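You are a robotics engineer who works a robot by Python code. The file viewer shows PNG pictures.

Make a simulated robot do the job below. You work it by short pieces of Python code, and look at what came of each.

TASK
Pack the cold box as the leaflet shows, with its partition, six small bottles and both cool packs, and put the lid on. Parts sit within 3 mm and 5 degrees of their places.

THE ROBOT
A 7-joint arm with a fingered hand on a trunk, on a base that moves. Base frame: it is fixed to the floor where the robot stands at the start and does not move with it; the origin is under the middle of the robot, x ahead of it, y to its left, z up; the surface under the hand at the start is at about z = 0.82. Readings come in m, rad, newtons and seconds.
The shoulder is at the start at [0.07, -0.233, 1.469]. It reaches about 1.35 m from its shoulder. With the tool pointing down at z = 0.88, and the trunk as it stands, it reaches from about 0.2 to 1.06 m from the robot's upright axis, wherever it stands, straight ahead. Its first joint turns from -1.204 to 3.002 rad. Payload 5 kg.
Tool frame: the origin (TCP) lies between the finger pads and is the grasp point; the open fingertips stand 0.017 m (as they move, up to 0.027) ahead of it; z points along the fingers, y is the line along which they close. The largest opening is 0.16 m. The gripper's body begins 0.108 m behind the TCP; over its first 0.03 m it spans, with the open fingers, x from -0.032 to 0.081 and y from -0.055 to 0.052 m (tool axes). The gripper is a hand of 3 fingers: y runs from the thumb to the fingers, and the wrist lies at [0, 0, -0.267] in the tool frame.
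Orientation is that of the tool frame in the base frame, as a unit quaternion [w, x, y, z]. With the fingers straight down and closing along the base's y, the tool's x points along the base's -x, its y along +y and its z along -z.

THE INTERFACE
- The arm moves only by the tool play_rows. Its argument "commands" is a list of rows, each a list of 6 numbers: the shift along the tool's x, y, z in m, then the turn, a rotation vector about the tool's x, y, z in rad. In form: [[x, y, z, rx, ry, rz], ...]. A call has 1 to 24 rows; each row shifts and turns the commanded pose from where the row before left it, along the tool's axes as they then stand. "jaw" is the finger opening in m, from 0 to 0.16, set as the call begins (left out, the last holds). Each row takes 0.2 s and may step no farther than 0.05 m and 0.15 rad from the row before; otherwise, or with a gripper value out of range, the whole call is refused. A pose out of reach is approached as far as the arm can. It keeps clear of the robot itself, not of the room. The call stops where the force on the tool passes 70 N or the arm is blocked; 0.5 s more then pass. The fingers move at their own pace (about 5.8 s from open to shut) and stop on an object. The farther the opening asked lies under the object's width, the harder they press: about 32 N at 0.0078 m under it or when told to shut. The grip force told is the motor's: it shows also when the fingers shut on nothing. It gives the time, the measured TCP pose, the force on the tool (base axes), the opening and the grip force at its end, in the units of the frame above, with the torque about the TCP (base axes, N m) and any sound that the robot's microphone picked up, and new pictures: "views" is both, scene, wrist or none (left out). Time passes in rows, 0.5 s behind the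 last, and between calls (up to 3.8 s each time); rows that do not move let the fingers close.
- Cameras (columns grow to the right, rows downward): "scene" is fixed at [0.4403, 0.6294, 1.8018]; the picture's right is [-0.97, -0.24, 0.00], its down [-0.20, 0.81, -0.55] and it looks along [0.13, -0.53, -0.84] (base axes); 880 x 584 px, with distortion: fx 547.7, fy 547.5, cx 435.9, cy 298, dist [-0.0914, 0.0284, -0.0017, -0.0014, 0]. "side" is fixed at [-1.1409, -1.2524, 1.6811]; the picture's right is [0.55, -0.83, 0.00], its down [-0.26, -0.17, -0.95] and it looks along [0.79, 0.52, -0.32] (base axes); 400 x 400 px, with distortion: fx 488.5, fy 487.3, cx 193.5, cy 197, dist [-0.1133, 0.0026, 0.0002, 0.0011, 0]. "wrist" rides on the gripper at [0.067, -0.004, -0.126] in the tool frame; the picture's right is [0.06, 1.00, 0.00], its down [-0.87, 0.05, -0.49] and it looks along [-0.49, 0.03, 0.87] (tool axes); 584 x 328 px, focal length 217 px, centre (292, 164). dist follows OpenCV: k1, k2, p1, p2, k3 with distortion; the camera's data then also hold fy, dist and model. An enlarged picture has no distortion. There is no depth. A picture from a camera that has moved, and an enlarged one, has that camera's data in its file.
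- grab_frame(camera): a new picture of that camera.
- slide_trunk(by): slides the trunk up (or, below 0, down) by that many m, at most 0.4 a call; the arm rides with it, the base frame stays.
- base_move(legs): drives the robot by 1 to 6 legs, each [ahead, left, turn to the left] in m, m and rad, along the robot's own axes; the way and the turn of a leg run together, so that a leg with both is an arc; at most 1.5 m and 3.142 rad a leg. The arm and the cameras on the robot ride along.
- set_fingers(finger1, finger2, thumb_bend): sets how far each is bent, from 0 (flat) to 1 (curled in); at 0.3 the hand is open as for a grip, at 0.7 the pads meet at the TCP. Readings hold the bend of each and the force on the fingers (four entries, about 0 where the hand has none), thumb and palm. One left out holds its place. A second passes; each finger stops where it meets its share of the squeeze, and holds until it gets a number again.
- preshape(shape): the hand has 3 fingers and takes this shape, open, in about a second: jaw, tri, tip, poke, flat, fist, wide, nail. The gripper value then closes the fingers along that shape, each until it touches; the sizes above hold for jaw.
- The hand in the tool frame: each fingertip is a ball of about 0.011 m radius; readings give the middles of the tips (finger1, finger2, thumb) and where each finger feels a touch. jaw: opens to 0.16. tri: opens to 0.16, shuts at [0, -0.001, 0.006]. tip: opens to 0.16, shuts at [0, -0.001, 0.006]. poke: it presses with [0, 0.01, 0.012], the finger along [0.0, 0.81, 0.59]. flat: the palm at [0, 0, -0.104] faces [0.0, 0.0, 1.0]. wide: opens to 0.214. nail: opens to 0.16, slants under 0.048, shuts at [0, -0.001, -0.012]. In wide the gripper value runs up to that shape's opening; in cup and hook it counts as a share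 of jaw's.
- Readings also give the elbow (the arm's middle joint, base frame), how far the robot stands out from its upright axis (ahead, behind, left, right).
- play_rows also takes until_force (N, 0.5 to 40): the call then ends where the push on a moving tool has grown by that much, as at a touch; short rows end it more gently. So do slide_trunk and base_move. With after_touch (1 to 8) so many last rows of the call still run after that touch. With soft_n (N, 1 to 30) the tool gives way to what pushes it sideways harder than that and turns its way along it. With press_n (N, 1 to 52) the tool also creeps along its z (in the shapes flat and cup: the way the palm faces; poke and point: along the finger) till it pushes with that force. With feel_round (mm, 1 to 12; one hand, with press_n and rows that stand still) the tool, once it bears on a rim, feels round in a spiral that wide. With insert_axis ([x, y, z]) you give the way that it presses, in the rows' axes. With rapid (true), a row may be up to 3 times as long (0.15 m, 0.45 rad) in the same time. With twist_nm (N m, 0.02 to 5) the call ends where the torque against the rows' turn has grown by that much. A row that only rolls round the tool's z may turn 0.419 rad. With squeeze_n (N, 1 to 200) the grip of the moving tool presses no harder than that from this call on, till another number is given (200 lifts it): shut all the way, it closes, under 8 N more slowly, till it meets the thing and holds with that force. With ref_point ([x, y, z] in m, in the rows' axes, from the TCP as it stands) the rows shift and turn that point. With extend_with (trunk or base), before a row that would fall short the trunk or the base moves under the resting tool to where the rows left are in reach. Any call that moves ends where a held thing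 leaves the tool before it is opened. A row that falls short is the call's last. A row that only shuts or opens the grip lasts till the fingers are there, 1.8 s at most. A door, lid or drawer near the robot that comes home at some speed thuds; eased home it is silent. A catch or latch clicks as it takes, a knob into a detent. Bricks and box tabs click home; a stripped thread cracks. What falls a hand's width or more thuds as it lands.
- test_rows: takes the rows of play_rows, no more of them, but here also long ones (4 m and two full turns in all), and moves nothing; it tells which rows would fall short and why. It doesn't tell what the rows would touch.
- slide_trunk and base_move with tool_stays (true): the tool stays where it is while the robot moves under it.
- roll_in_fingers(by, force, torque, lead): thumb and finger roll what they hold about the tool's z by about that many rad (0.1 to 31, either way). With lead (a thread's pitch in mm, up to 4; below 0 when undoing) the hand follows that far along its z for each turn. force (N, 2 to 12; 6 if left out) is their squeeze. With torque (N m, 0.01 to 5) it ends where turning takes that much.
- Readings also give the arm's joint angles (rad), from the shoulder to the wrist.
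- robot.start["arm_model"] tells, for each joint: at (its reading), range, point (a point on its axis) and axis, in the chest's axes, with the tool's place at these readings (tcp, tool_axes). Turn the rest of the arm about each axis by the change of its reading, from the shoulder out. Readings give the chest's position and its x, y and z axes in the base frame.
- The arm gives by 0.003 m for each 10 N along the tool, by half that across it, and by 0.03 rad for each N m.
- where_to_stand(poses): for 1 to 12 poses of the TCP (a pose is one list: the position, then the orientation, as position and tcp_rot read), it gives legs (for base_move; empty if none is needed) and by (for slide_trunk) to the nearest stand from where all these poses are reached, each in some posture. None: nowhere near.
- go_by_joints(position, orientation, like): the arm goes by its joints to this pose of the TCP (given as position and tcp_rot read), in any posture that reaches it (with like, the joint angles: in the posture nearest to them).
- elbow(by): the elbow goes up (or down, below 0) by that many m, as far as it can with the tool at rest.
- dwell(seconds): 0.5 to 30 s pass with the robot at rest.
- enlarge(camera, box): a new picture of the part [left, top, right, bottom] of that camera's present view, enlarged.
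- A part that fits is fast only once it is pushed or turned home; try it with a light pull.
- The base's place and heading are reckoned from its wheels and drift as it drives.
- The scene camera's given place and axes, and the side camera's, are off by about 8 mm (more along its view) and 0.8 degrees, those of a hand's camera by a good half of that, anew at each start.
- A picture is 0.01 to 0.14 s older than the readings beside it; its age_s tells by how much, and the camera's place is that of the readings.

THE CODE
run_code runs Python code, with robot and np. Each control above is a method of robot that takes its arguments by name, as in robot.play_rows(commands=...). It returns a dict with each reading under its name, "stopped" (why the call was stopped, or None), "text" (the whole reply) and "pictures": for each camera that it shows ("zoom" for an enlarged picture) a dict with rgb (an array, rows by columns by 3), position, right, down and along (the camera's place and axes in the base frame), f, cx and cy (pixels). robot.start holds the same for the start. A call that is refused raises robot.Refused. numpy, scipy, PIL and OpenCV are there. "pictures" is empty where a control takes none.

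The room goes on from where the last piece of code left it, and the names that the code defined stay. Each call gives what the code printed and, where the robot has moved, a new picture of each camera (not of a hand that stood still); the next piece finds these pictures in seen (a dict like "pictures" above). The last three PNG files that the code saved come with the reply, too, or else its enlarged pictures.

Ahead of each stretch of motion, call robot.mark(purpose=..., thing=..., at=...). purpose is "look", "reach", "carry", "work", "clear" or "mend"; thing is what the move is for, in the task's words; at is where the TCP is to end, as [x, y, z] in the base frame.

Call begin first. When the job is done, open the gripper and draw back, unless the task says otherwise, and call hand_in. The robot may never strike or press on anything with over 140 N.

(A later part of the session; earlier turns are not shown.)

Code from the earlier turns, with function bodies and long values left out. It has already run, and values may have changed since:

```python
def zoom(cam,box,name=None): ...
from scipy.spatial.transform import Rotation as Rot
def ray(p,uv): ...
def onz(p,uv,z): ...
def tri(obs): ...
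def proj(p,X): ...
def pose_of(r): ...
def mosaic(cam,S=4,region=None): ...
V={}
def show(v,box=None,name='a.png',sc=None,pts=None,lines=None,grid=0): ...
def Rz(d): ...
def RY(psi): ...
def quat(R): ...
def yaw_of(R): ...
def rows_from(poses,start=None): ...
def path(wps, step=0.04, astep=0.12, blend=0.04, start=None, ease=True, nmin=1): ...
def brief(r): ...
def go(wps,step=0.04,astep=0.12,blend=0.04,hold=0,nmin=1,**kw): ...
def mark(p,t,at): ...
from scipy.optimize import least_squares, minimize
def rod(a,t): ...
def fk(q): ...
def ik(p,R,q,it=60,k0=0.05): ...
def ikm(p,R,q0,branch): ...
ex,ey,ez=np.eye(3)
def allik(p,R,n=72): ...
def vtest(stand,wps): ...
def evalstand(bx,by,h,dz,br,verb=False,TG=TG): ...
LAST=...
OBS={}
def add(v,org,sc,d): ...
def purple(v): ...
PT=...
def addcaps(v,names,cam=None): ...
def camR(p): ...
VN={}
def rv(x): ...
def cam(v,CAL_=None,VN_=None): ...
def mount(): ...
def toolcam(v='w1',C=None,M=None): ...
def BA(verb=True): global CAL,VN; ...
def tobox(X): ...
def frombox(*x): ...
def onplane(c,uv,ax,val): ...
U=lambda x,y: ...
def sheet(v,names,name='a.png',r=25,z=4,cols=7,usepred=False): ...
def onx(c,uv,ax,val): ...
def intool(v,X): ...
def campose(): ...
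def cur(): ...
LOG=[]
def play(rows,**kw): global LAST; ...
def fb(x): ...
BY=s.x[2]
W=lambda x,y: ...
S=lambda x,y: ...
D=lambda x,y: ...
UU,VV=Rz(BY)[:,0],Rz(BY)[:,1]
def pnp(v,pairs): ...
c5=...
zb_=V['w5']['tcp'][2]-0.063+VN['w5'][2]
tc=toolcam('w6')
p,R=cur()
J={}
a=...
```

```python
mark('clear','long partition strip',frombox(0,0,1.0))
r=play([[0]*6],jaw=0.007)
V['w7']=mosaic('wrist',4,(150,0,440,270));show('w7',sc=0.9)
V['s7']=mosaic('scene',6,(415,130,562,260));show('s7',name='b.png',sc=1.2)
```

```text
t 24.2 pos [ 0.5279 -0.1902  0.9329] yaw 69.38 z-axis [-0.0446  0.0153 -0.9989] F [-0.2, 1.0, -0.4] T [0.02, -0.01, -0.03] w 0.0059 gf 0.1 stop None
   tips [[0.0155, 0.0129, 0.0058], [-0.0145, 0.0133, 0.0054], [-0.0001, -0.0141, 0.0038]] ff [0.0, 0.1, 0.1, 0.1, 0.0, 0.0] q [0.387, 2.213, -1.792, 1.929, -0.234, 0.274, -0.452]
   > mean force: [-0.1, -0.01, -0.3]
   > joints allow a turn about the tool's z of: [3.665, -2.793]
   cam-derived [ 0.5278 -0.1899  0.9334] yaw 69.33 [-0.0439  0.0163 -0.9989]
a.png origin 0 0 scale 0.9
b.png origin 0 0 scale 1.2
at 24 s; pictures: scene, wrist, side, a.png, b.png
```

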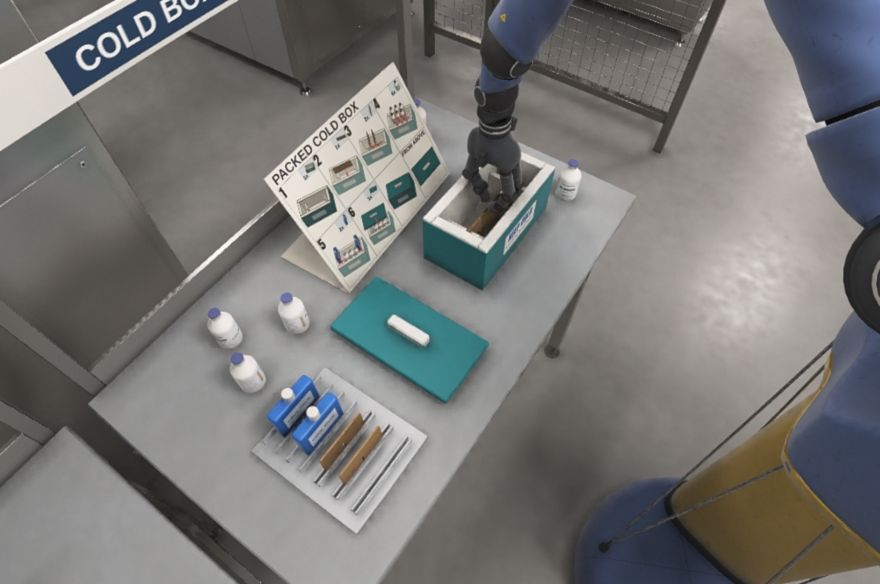

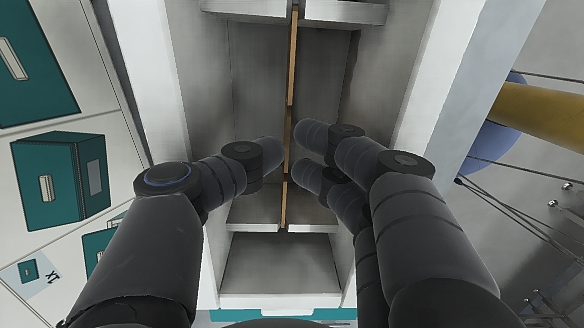

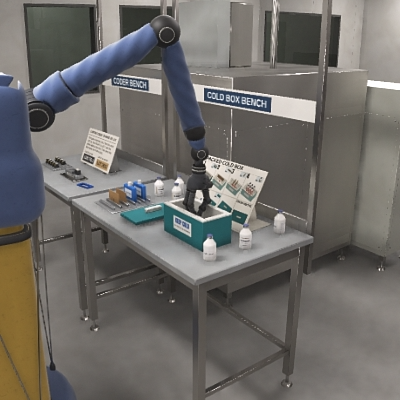

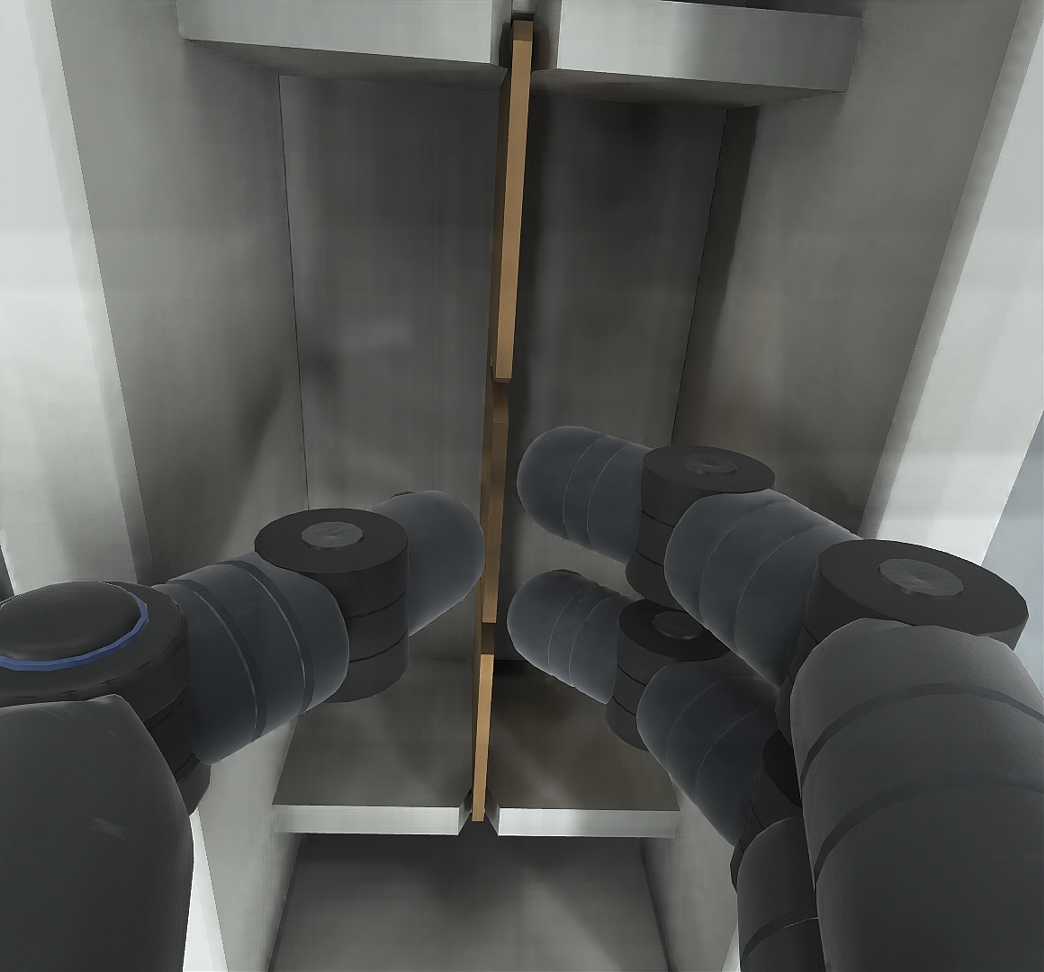

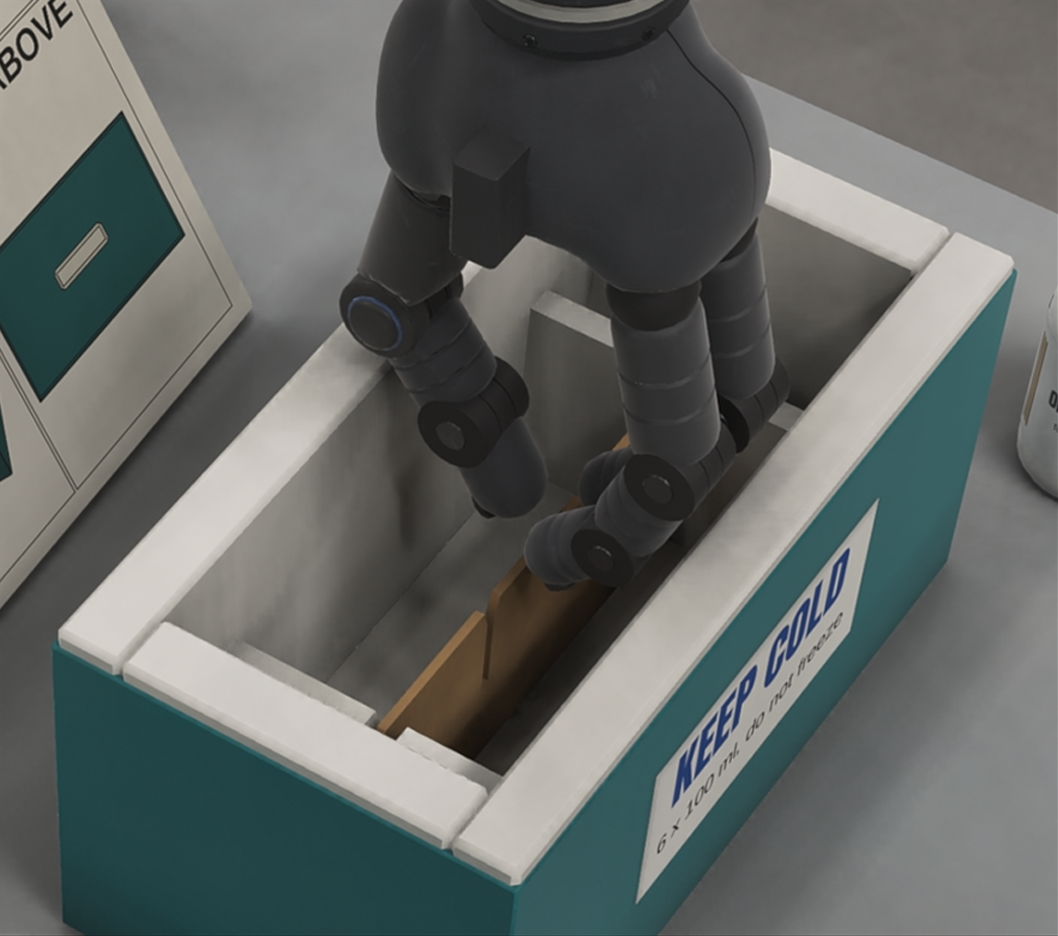

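```python
c7=pnp('w7',[((.054,-.0819,.91),np.array((181,38))/.9),((-.0545,-.092,.91),np.array((863,16))/.9),((-.0545,-.0819,.91),np.array((850,91))/.9),((.054,.0819,.91),np.array((273,803))/.9),((.054,.092,.91),np.array((274,831))/.9),((-.0545,.0819,.91),np.array((679,811))/.9),((-.0545,.092,.91),np.array((673,837))/.9),((.054,-.0819,.84),np.array((279,75))/.9),((-.0545,-.0819,.84),np.array((725,109))/.9)])
for uv in [(523,40),(504,378),(501,423),(489,623),(487,655),(478,817)]: print('long top',onplane(c7,np.array(uv)/.9,2,.91))
print('slot bottom',onplane(cam('s7'),np.array([486,680])/1.2,0,-0.0015),onplane(cam('s7'),np.array([481,615])/1.2,0,0))
p,R=cur()
def strip(n):
    c=(PT[n+'p']+PT[n+'m'])/2;d=PT[n+'p']-PT[n+'m'];return c,np.degrees(np.arctan2(d[1],d[0]))
c,psi=strip('c1');print(c,psi,strip('c2'))
go([(np.r_[p[:2],0.995],RY(psi))],step=0.025)
mark('reach','first cross strip',(c[0],c[1],0.892))
go([((0.585,0.05,1.005),RY(psi)),((c[0],c[1],0.98),RY(psi)),((c[0],c[1],0.93),RY(psi))],step=0.036,blend=0.05,jaw=0.016)
V['w8']=mosaic('wrist',4,(100,0,440,270));show('w8',sc=0.9,pts=[proj(cam('w8'),PT[k]) for k in ('c1p','c1m','c2p','c2m','pc2','l2a','l2b')])
```

```text
pnp [ 0.0005 -0.0005 -0.0015] [-0.0004 -0.001   0.0003] [ 0.1 -0.7  1.4  1.  -3.3  0.2 -2.2  0.3  0.3  0.3  1.8 -1.6  1.6 -0.7 -1.6 -0.3  3.   1. ]
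long top [ 0.0001 -0.0852  0.91  ]
long top [-0.     -0.0312  0.91  ]
long top [ 0.     -0.0223  0.91  ]
long top [0.0001 0.0247 0.91  ]
long top [0.0001 0.0336 0.91  ]
long top [-0.      0.0857  0.91  ]
slot bottom [-0.0015  0.0289  0.8767] [0.     0.0337 0.91  ]
[0.6378 0.3864 0.8948] 69.15999755500098 (array([0.677 , 0.3715, 0.8949]), np.float64(69.04709251936863))
t 25.6 pos [ 0.5284 -0.1932  0.9948] yaw 68.90 z-axis [-0.0089 -0.0012 -1.    ] F [0.9, -0.5, 0.8] T [0.0, 0.03, 0.03] w 0.0075 gf 0.0 stop None
   tips [[0.0145, 0.0146, 0.0058], [-0.0154, 0.0145, 0.0056], [0.0001, -0.0159, 0.0047]] ff [0.0, 0.0, 0.0, 0.0, 0.0, 0.0] q [0.372, 2.327, -1.747, 1.984, -0.257, 0.295, -0.456]
   > joints allow a turn about the tool's z of: [3.665, -2.793]
   cam-derived [ 0.5288 -0.1929  0.9953] yaw 68.86 [-0.009  -0.0012 -1.    ]
t 30.2 pos [0.6403 0.3895 0.9327] yaw 69.38 z-axis [ 0.0044  0.0006 -1.    ] F [-0.5, 0.3, 0.0] T [0.01, 0.0, 0.0] w 0.0161 gf 0.0 stop None
   tips [[0.0149, 0.0196, 0.0056], [-0.0147, 0.0189, 0.0054], [0.0005, -0.0201, 0.0052]] ff [0.1, 0.0, 0.1, 0.0, 0.0, 0.1] q [-0.625, 1.932, 0.079, 2.004, -0.934, 0.03, 0.312]
   > joints allow a turn about the tool's z of: [2.618, -3.491]
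   cam-derived [0.6401 0.389  0.9311] yaw 69.39 [ 0.0048 -0.0002 -1.    ]
a.png origin 0 0 scale 0.9
at 30 s; pictures: scene, wrist, side, a.png
```

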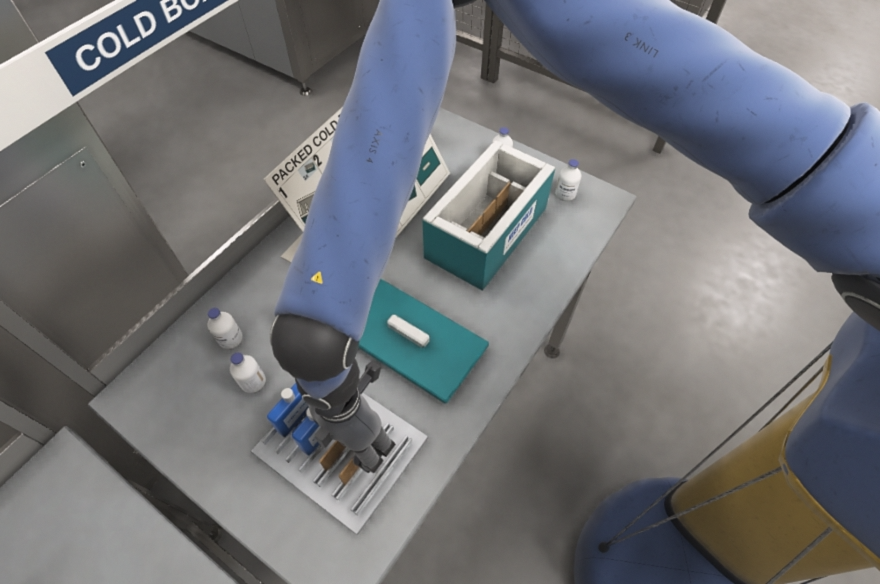

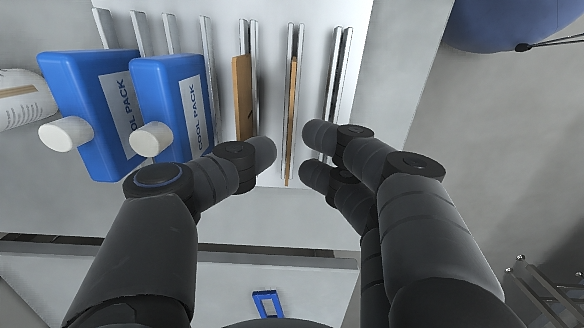

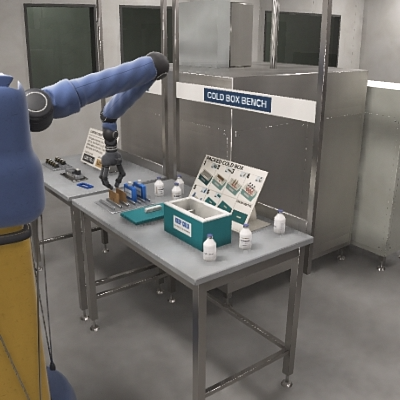

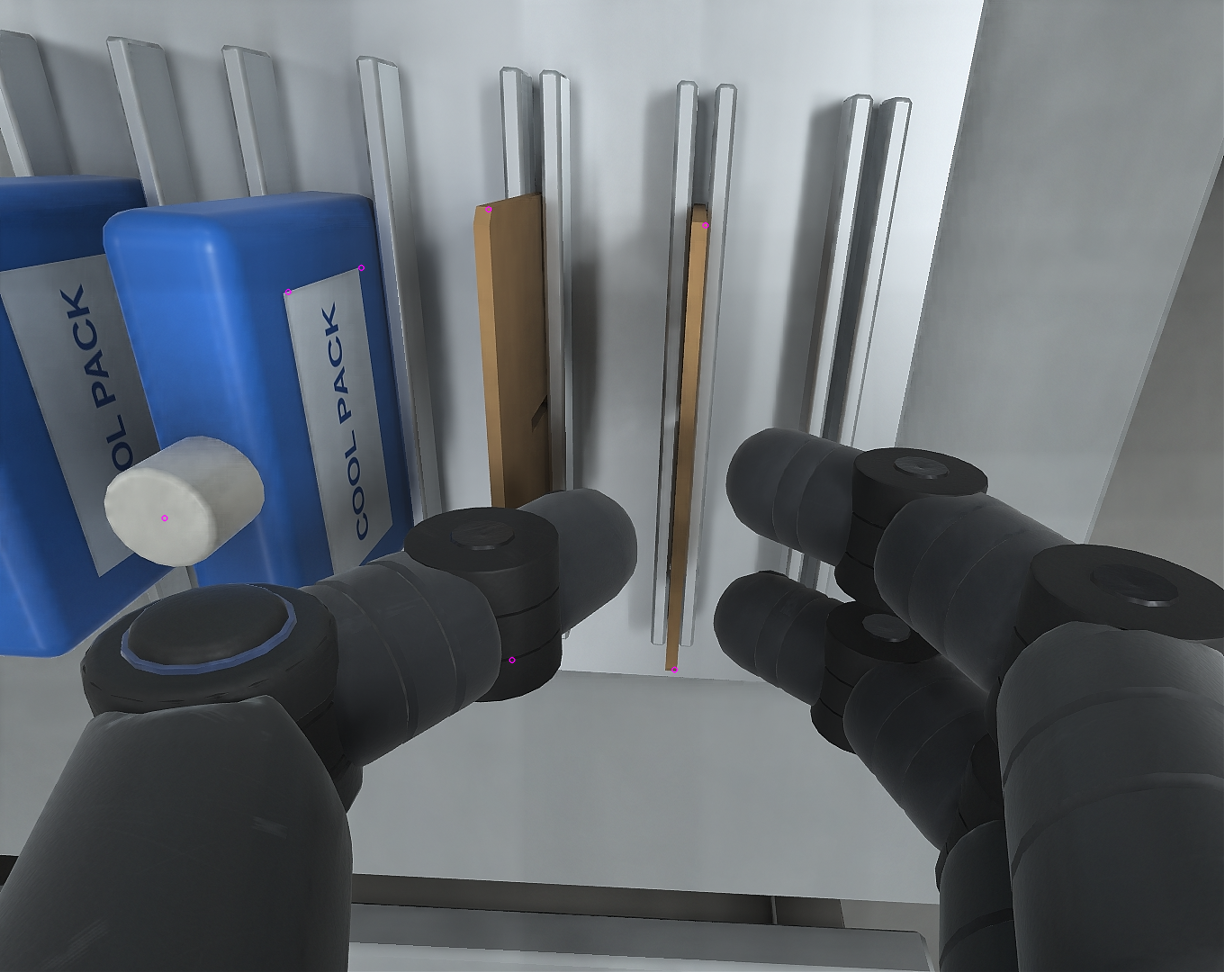

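```python
def integ(p,R,rows):
    for r in rows: p=p+R@np.array(r[:3],float);R=R@rv(r[3:])
    return p,R
def fitcmd(L,verb=True):
    def run(x):
        p,R=L[0][1];p=p+x[:3];R=rv(x[3:])@R;out=[]
        for i,(rows,a,b) in enumerate(L):
            if i: p,R=integ(p,R,rows)
            out.append(np.r_[(a[0]+b[0])/2-p,(Rot.from_matrix(a[1]@R.T).as_rotvec()+Rot.from_matrix(b[1]@R.T).as_rotvec())/2])
        return np.array(out),(p,R)
    s=least_squares(lambda x:(run(x)[0]/np.r_[[.001]*3,[.003]*3]).ravel(),np.zeros(6),x_scale=1e-3)
    o,c=run(s.x)
    if verb: print((o*1000).round(1))
    return c
print(fitcmd(LOG))
```

```text
[[ 0.6  0.7  0.4 -1.  -1.5 -0.2]
 [ 0.3  0.9  0.5  0.3 -2.2  0.8]
 [ 1.2  0.5  0.6 -0.4 -0.8  1.3]
 [-1.4  0.3  1.2  0.2 -2.2  3.7]
 [-0.9  0.2 -1.  -0.  -1.6  3.6]
 [-1.2  0.2 -0.7 -0.3 -1.6  3.6]
 [-0.6 -2.7 -0.6 -1.5  7.4 -1.1]
 [ 2.  -0.1 -0.4 -1.4  2.7  2.8]]
(array([0.6382, 0.3894, 0.9323]), array([[-0.3547, -0.935 ,  0.0074],
       [-0.935 ,  0.3547,  0.0016],
       [-0.0041, -0.0063, -1.    ]]))
at 30 s; pictures: none, as the robot has not moved
```

```python
CMD=fitcmd(LOG,False)
def play(rows,**kw):
    global LAST,CMD
    for i in range(0,len(rows),24):
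        LAST=robot.play_rows(commands=rows[i:i+24],**kw)
        if LAST['stopped']: break
    brief(LAST);p,R=campose();LOG.append((rows,pose_of(LAST),(p,R)))
    CMD=integ(*CMD,rows);m=cur();e=m[0]-CMD[0]
    print('   mean pose',m[0],'box',tobox(m[0]),'yaw %.2f'%yaw_of(m[1]),m[1][:,2],'off cmd mm',(e*1000).round(1))
    if LAST['stopped'] or np.linalg.norm(e)>0.006: CMD=m;print('   CMD reset')
    return LAST
def go(wps,step=0.04,astep=0.12,blend=0.04,hold=0,nmin=1,far=False,**kw):
    st=CMD if far else cur()
    rows=rows_from(path(wps,step,astep,blend,start=st,nmin=nmin),st)+[[0]*6]*hold
    if far:
        k=int(np.ceil(len(rows)/22));ps=path(wps,step,astep,blend,start=st);t=robot.test_rows(commands=rows_from(ps[:-1][::k]+ps[-1:],st))['text']
        if not t.startswith('every'): raise RuntimeError(t)
        print('rows',len(rows))
    return play(rows,**kw)
r=go([(np.r_[c[:2],0.892]+UU*0.0005-VV*0.0005,RY(psi))],step=0.012)
assert np.linalg.norm(r['contact_force'])<3
r=play([[0]*6],jaw=0.0,squeeze_n=15)
assert r['grasp_force']>8
V['w9']=mosaic('wrist',4,(150,0,440,270));show('w9',sc=0.8)
```

```text
t 32.4 pos [0.6365 0.3858 0.8907] yaw 68.81 z-axis [ 0.0044  0.0006 -1.    ] F [-0.9, -0.4, -0.4] T [0.0, -0.03, -0.02] w 0.0161 gf 0.0 stop None
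   tips [[0.0149, 0.0196, 0.0056], [-0.0147, 0.0189, 0.0054], [0.0005, -0.0201, 0.0052]] ff [0.1, 0.1, 0.0, 0.0, 0.0, 0.0] q [-0.74, 1.932, 0.112, 1.981, -0.866, -0.007, 0.314]
   > joints allow a turn about the tool's z of: [2.793, -3.491]
   mean pose [0.6364 0.3856 0.8909] box [-0.1017  0.5758  0.8909] yaw 68.86 [ 0.0048  0.0005 -1.    ] off cmd mm [ 0.1 -0.3 -1.4]
t 33.7 pos [0.6366 0.386  0.8907] yaw 68.81 z-axis [ 0.0028 -0.0005 -1.    ] F [-0.3, 0.9, -0.6] T [-0.02, -0.01, 0.01] w 0.002 gf 14.8 stop None
   tips [[0.0145, 0.0093, 0.0063], [-0.0153, 0.0096, 0.0058], [-0.0002, -0.011, 0.004]] ff [6.3, 6.3, 0.0, 0.1, 12.3, 0.0] q [-0.74, 1.932, 0.112, 1.979, -0.866, -0.005, 0.314]
   > mean force: [-0.2, 0.08, 0.31]
   > touch: [[0.0159, 0.0011, 0.0048], [-0.015, 0.0009, 0.0055], [-0.0009, -0.0019, 0.0036]]
   > joints allow a turn about the tool's z of: [2.793, -3.491]
   mean pose [0.6364 0.3858 0.8909] box [-0.1017  0.5761  0.8909] yaw 68.87 [ 0.0037 -0.0002 -1.    ] off cmd mm [ 0.2 -0.1 -1.5]
a.png origin 0 0 scale 0.8
at 34 s; pictures: scene, wrist, side, a.png
```

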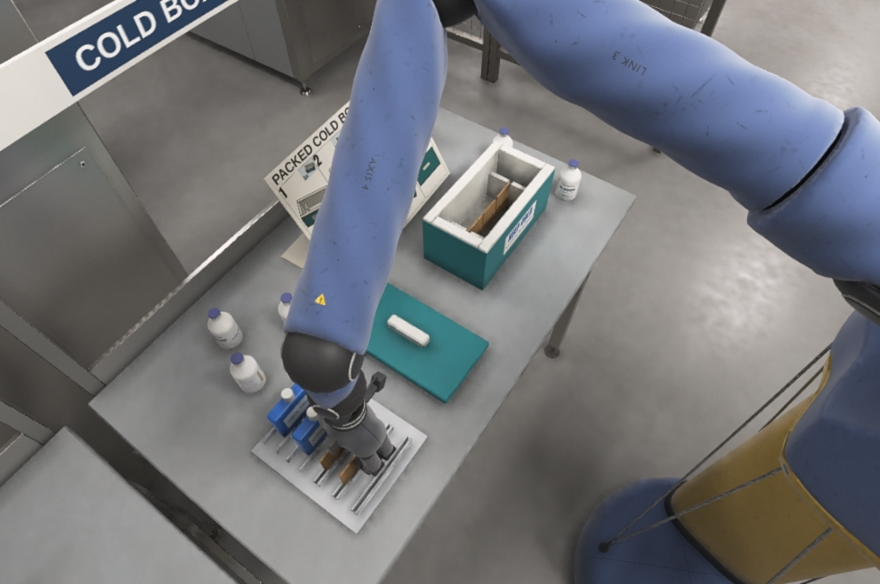

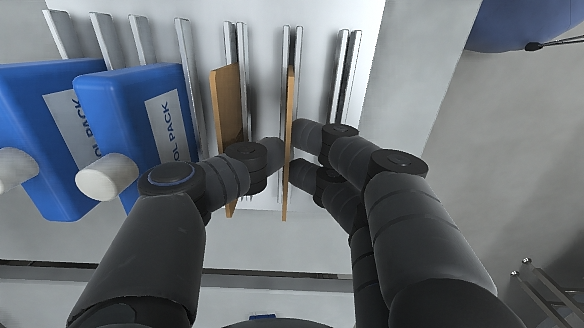

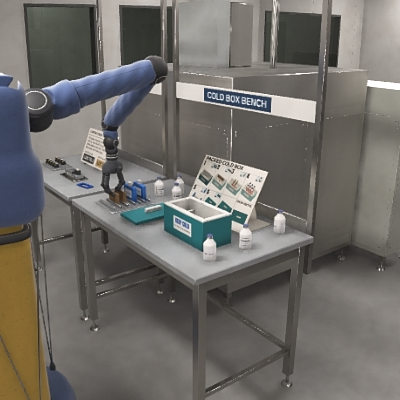

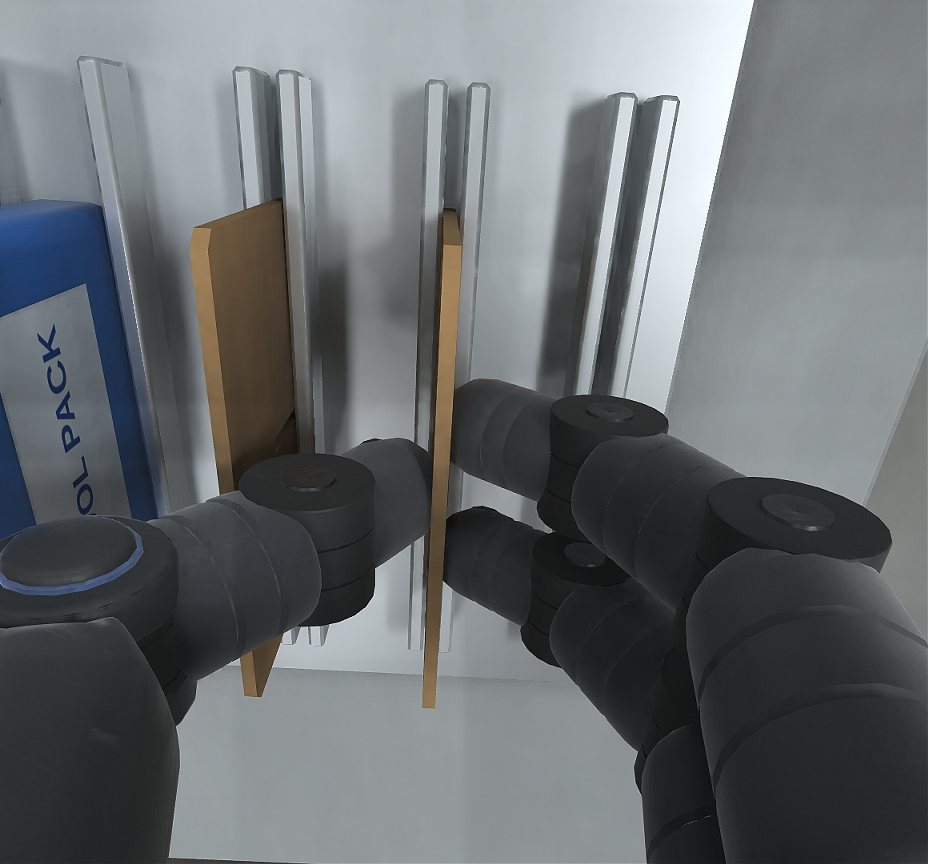

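```python
p,R=CMD;Rc=RY(BY)@rod(ex,np.radians(-2.7))
mark('carry','first cross strip',frombox(0,-0.027,0.931))
go([(p+[0,0,0.10],R),((0.585,0.10,1.04),RY(20)),(frombox(0,-0.027,1.032),Rc)],step=0.034,blend=0.05,far=True)
V['w10']=mosaic('wrist',4);show('w10',(200,0,2100,1000))
V['s10']=mosaic('scene',6,(415,110,562,260));show('s10',name='b.png',sc=1.3)
V['d10']=mosaic('side',6,(160,160,240,250));show('d10',name='c.png',sc=2)
```

```text
rows 22
t 38.6 pos [ 0.518  -0.2153  1.0307] yaw -20.51 z-axis [ 0.0134  0.0402 -0.9991] F [0.9, -0.1, -0.2] T [-0.05, 0.02, 0.01] w 0.0015 gf 14.9 stop None
   tips [[0.0145, 0.0093, 0.0063], [-0.0153, 0.0096, 0.0058], [-0.0002, -0.011, 0.004]] ff [6.1, 6.0, 0.0, 0.0, 12.1, 0.0] q [0.532, 2.417, -1.787, 1.974, -0.368, 0.356, 1.004]
   > touch: [[0.0151, 0.0014, 0.0051], [-0.0154, 0.0013, 0.0052], [0.0003, -0.0022, 0.0046]]
   > joints allow a turn about the tool's z of: [2.094, -4.363]
   mean pose [ 0.5184 -0.2148  1.0296] box [-0.0004 -0.0276  1.0296] yaw -20.54 [ 0.0129  0.0398 -0.9991] off cmd mm [-0.6 -0.4 -2.4]
a.png origin 200 0 scale 0.7368421052631579
b.png origin 0 0 scale 1.3
c.png origin 0 0 scale 2
at 39 s; pictures: scene, wrist, side, a.png, b.png, c.png
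```

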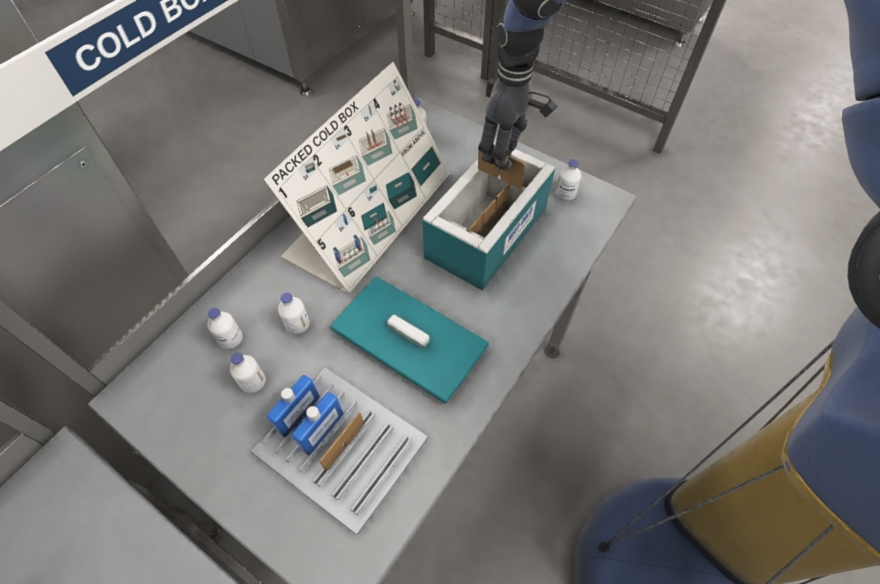

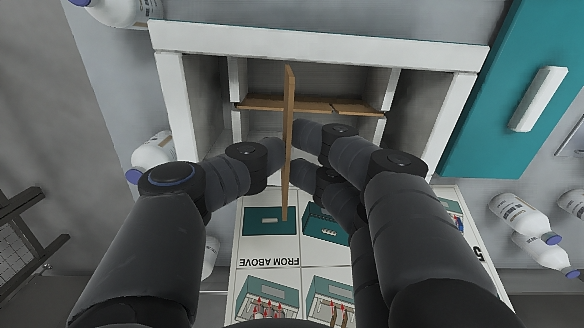

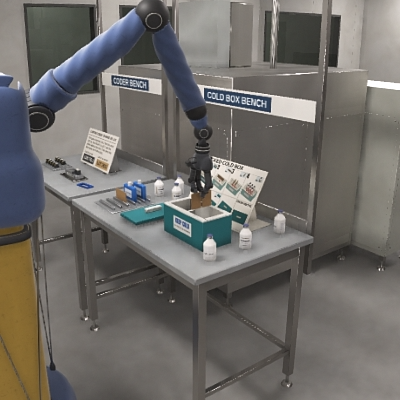

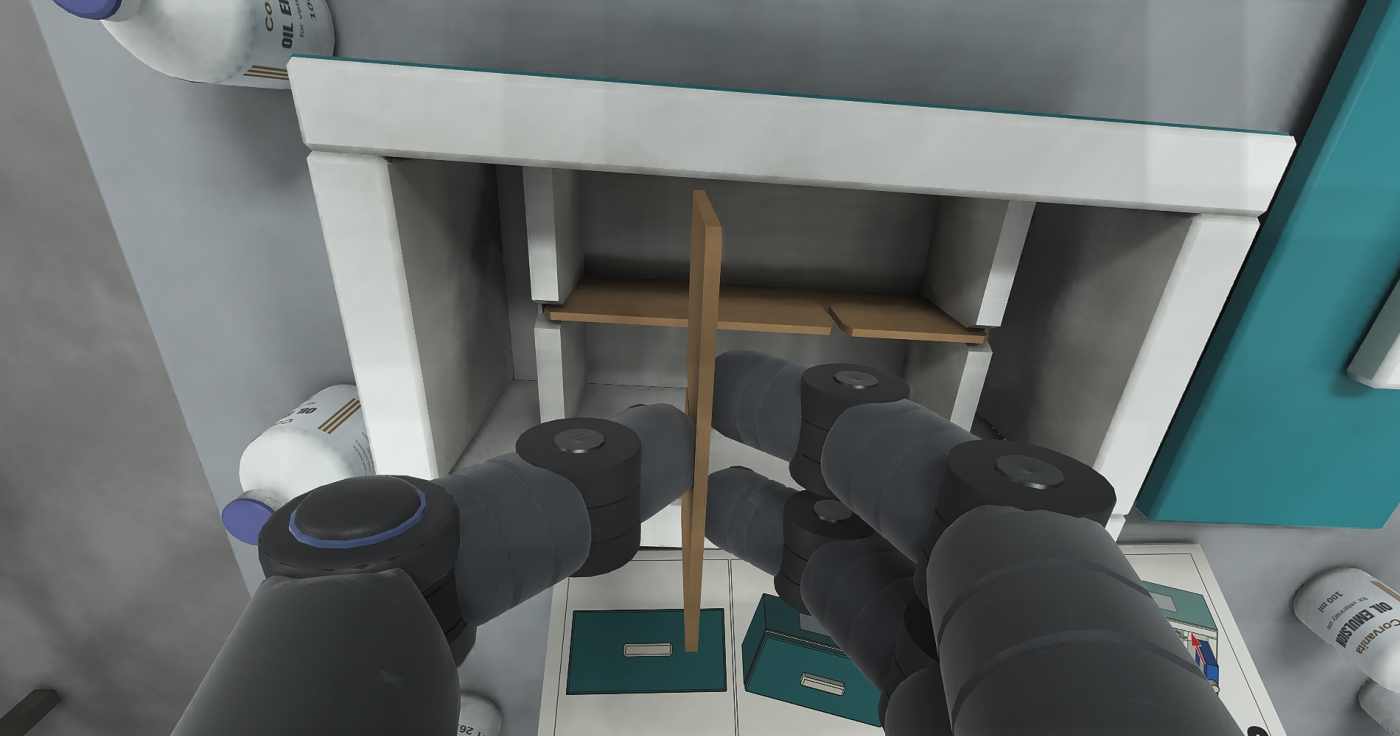

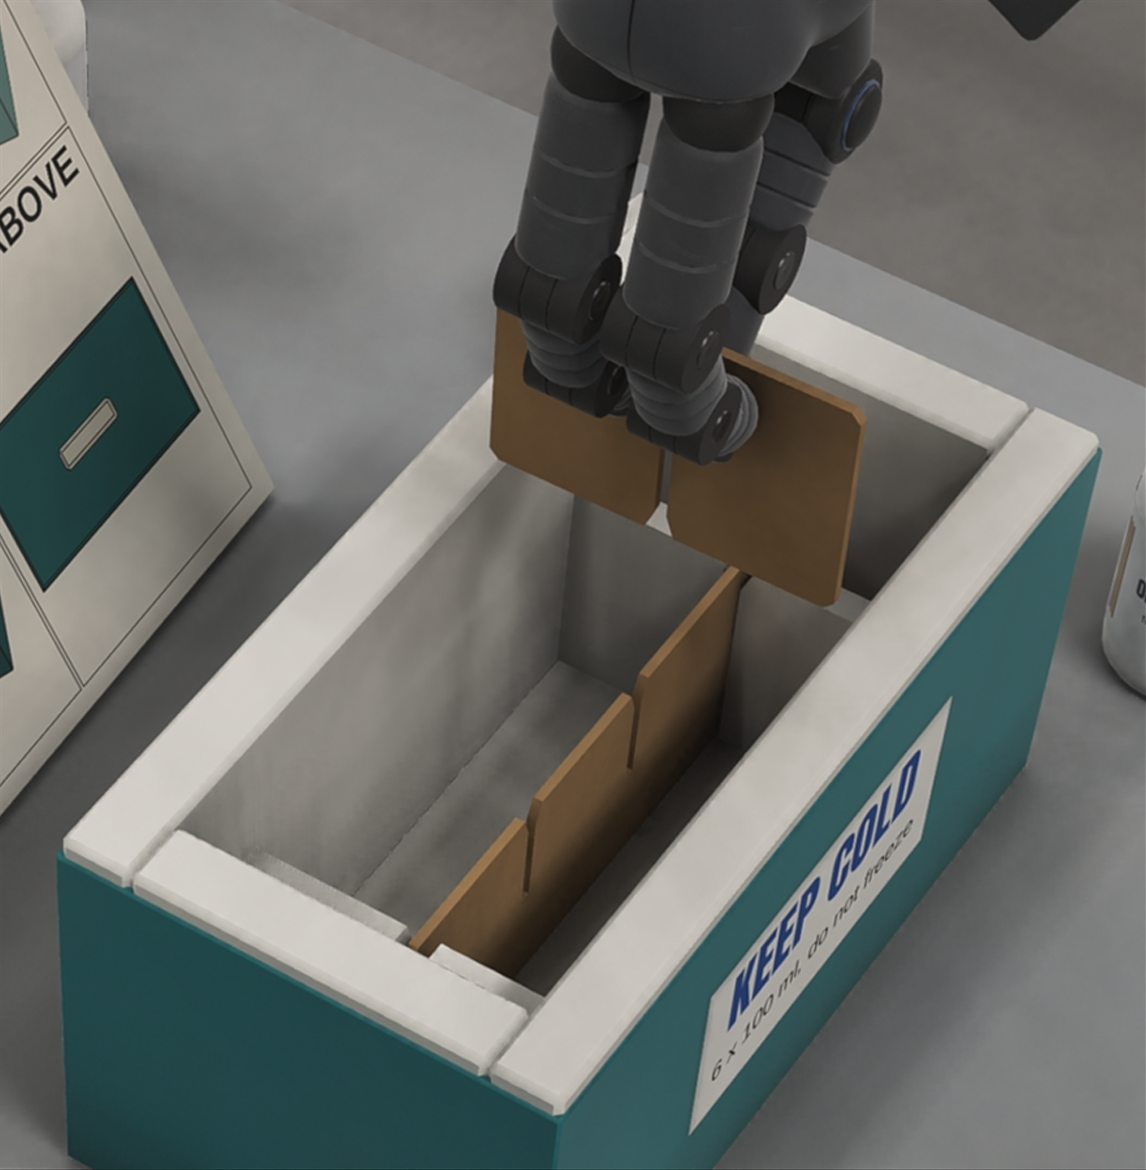

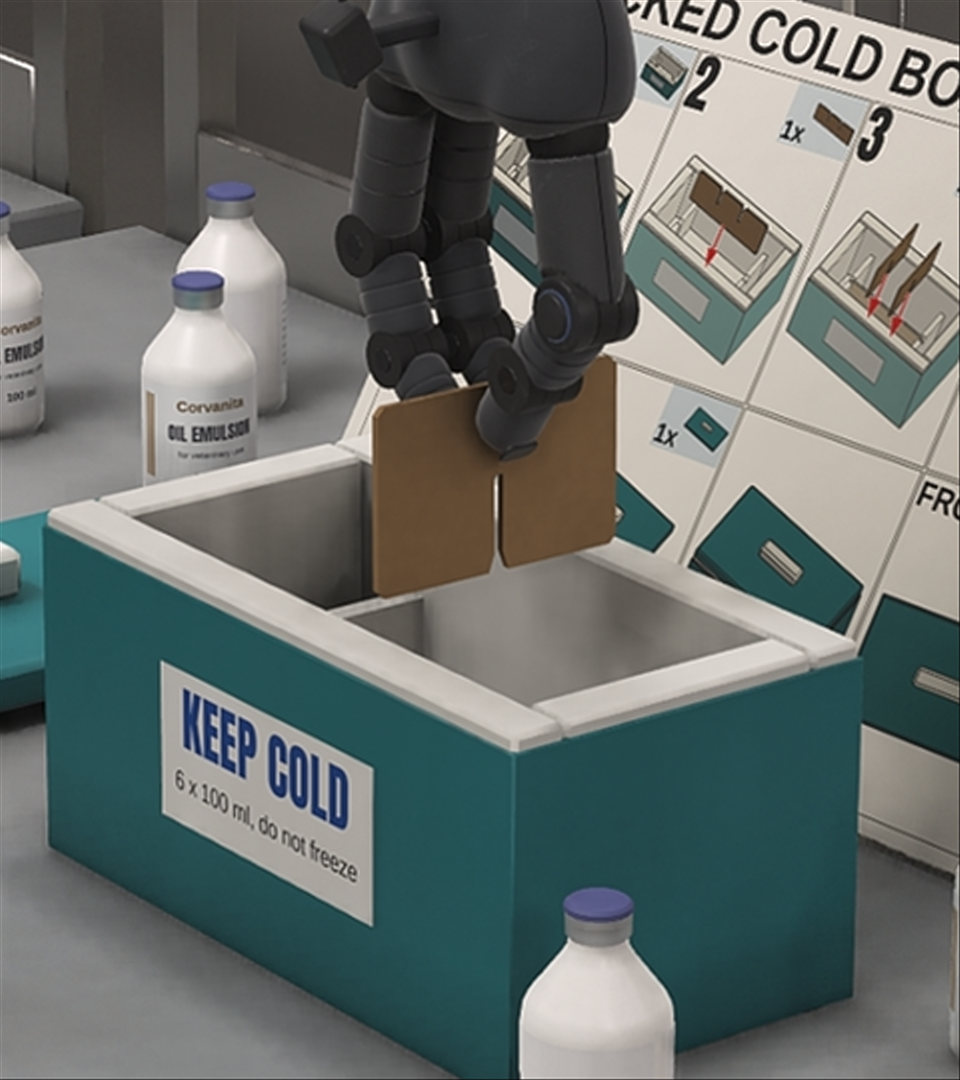

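```python
W=lambda x,y:np.array([x,y])/0.736842+(200,0)
add('w10',(200,0),0.736842,dict(bFR=(292,55),bFL=(1292,134),q1=(573,610),q3=(724,608),q0=(566,694),q2=(726,691),q5=(731,560)))
c10=pnp('w10',[((-.077,-.1426,.9507),W(292,55)),((-.077,.1426,.9507),W(1292,134)),((-.0053,-.092,.91),W(532,299)),((-.0053,-.082,.91),W(558,302)),((-.0053,.082,.91),W(977,325)),((-.0053,.092,.91),W(1001,326))]+[(tobox(PT[k]),OBS[('w10',k)]) for k in ('q0','q1','q2','q3')])
def fitpart(obs,x0):
    def f(x): return np.concatenate([proj(c,frombox(*(x[:3]+rv(x[3:6])@np.array(m(x[6])))))-uv for c,m,uv in obs])
    s=least_squares(f,x0,x_scale=1e-3,loss='soft_l1',f_scale=2);print('centre',s.x[:3],'rot deg (u,v,z)',np.degrees(s.x[3:6]),'a',s.x[6],s.fun.round(1));return s.x
NL=lambda a:(-a,0,.003);NU=lambda a:(-a,0,.067);FT=lambda a:(a-.003,0,.07)
cs,cd=cam('s10'),cam('d10');A=np.array
x=fitpart([(c10,NL,W(699,191)),(c10,NU,W(713,226)),(c10,FT,W(691,652)),(cs,NL,A([838,598])/1.3),(cs,NU,A([862,421])/1.3),(cs,lambda a:(a,.0015,.003),A([490,445])/1.3),
 (cd,NL,A([375,589])/2),(cd,NU,A([375,411])/2),(cd,lambda a:(a,-.0015,.003),A([616,537])/2),(cd,lambda a:(a,-.0015,.067),A([616,362])/2)],[0,-.027,.966,0,0,0,.053])
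print('slot',onplane(c10,W(830,331),2,.91),onplane(c10,W(853,333),2,.91),[onplane(cs,A(uv)/1.3,0,-.0015) for uv in [(630,768),(527,892)]])
```

```text
pnp [ 0.0002 -0.0027  0.0011] [-0.0022 -0.001   0.0011] [-1.9 -1.1  0.6  0.2  2.1  0.9  2.7 -1.1 -2.7  0.  -2.5  0.5 -0.3 -0.1  1.   0.9  1.7 -0.3  0.3  1.1]
centre [ 0.0009 -0.032   0.9669] rot deg (u,v,z) [-1.4385  0.6574  0.5413] a 0.05332176794672599 [-0.6 -1.1  0.1  1.3 -0.1  0.8 -0.9  1.1  1.9  0.9  1.2  0.7  0.5 -0.2  0.   1.4 -0.4 -2.7  0.2 -0.4]
slot [0.0004 0.024  0.91  ] [0.0007 0.0334 0.91  ] [array([-0.0015, -0.0269,  0.8774]), array([-0.0015,  0.0286,  0.8768])]
at 39 s; pictures: none, as the robot has not moved
```

```python
def corrected(x,goal,gain=1.0):
    p,R=cur();dR=Rz(BY)@rv(-gain*np.array(x[3:6]))@Rz(BY).T
    return frombox(*goal)+dR@(p-frombox(*x[:3])),dR@R
a=corrected(x,(0,-.027,.959),.8);b=corrected(x,(0,-.027,.916),.8)
r=go([a,b],step=0.006,blend=0.003,until_force=3.5)
V['w11']=mosaic('wrist',4,(130,0,490,246));show('w11',sc=1)
V['s11']=mosaic('scene',6,(415,130,562,260));show('s11',name='b.png',sc=1.3)
```

```text
t 42.0 pos [ 0.5187 -0.2122  0.9799] yaw -21.21 z-axis [ 0.0314  0.0592 -0.9978] F [-0.6, 0.4, 0.0] T [0.01, 0.02, 0.04] w 0.0015 gf 15.2 stop None
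   tips [[0.0145, 0.0093, 0.0063], [-0.0153, 0.0096, 0.0058], [-0.0002, -0.011, 0.004]] ff [5.6, 5.9, 0.1, 0.0, 11.7, 0.1] q [0.59, 2.351, -1.857, 1.955, -0.326, 0.298, 1.007]
   > touch: [[0.0155, 0.0006, 0.0051], [-0.0151, 0.0009, 0.0052], [0.0003, -0.0018, 0.0041]]
   > joints allow a turn about the tool's z of: [2.269, -4.363]
   mean pose [ 0.5185 -0.2123  0.9802] box [-0.0012 -0.0252  0.9802] yaw -21.15 [ 0.0318  0.06   -0.9977] off cmd mm [-0.7 -2.1 -0.9]
a.png origin 0 0 scale 1
b.png origin 0 0 scale 1.3
at 42 s; pictures: scene, wrist, side, a.png, b.png
```

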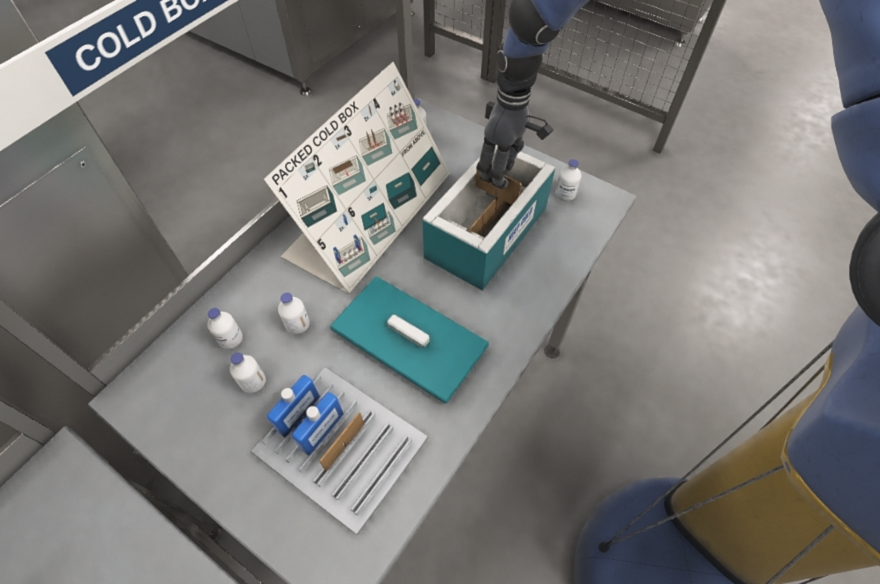

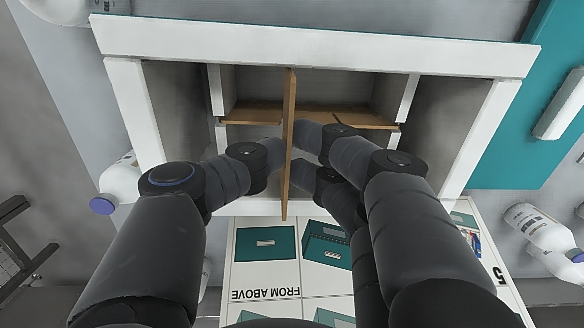

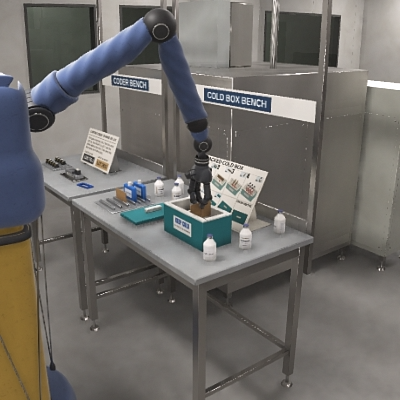

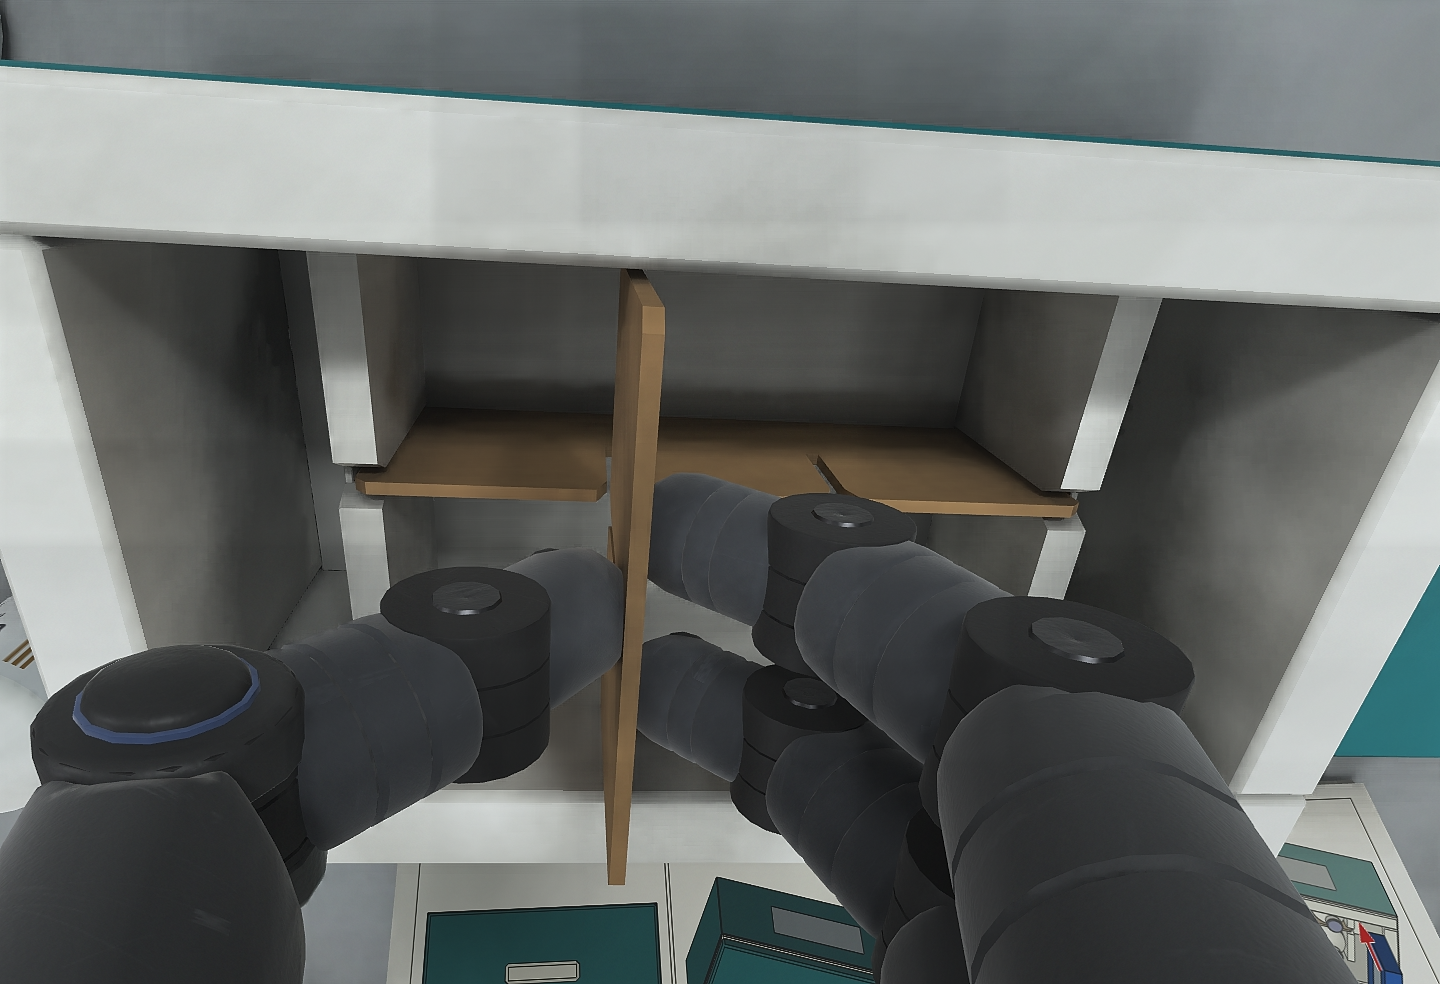

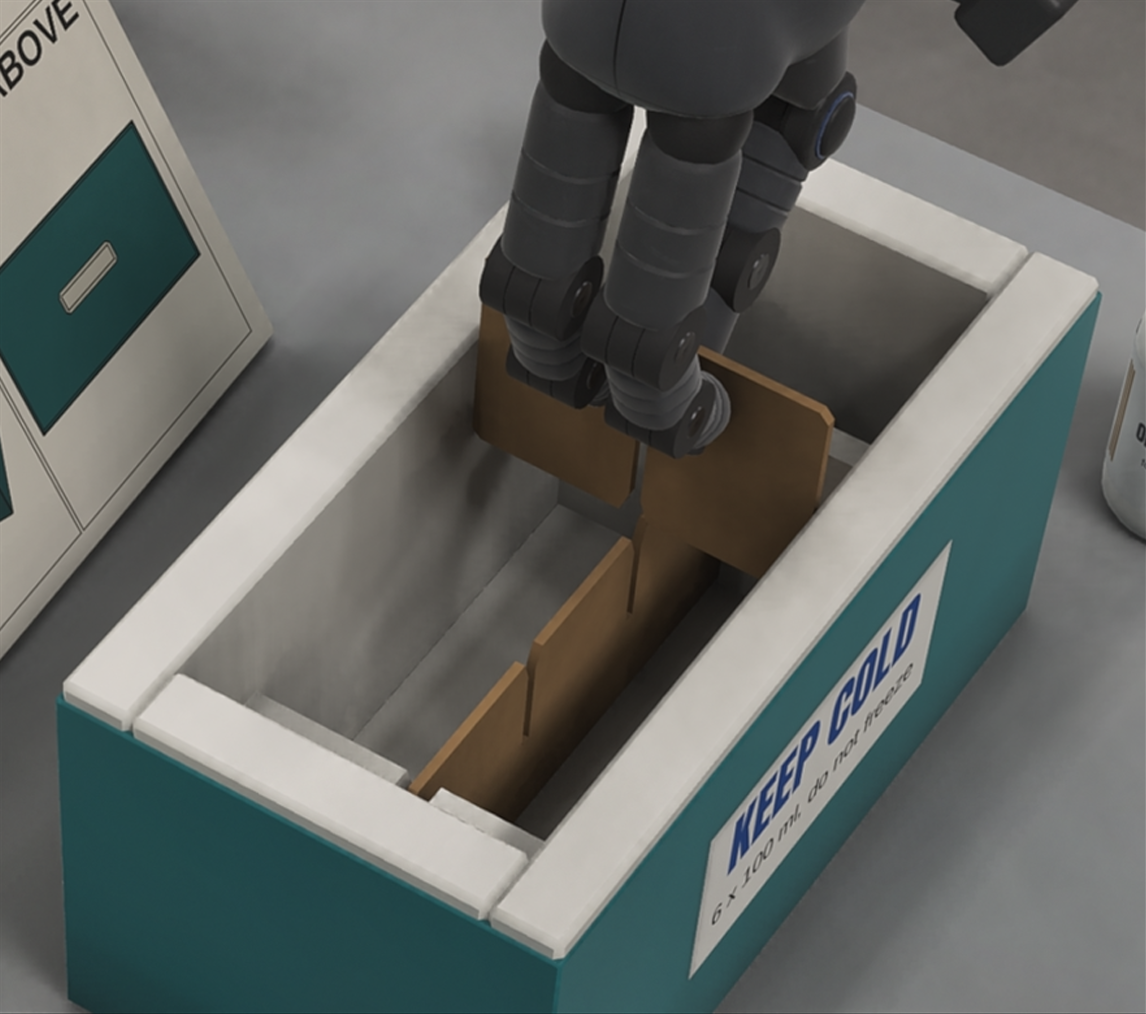

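```python
p,R=cur()
r=go([(np.r_[p[:2],0.9315],R)],step=0.005,until_force=3.5)
V['w12']=mosaic('wrist',4,(130,0,490,246));show('w12',sc=.8)
V['s12']=mosaic('scene',6,(415,130,562,260));show('s12',name='b.png',sc=1.2)
```

```text
t 44.5 pos [ 0.5211 -0.211   0.9303] yaw -21.21 z-axis [ 0.0314  0.0592 -0.9978] F [-2.0, -0.1, 0.9] T [0.0, 0.04, 0.01] w 0.0015 gf 15.2 stop None
   tips [[0.0145, 0.0093, 0.0063], [-0.0153, 0.0096, 0.0058], [-0.0002, -0.011, 0.004]] ff [5.5, 5.9, 0.0, 0.0, 12.4, 0.0] q [0.627, 2.276, -1.918, 1.922, -0.295, 0.25, 1.009]
   > touch: [[0.0146, 0.0014, 0.0049], [-0.0152, 0.0008, 0.0049], [-0.0001, -0.0022, 0.0051]]
   > joints allow a turn about the tool's z of: [2.269, -4.363]
   mean pose [ 0.5209 -0.2108  0.9314] box [ 0.0006 -0.023   0.9314] yaw -21.14 [ 0.0312  0.0591 -0.9978] off cmd mm [ 1.7 -0.6 -1.1]
a.png origin 0 0 scale 0.8
b.png origin 0 0 scale 1.2
at 44 s; pictures: scene, wrist, side, a.png, b.png
```

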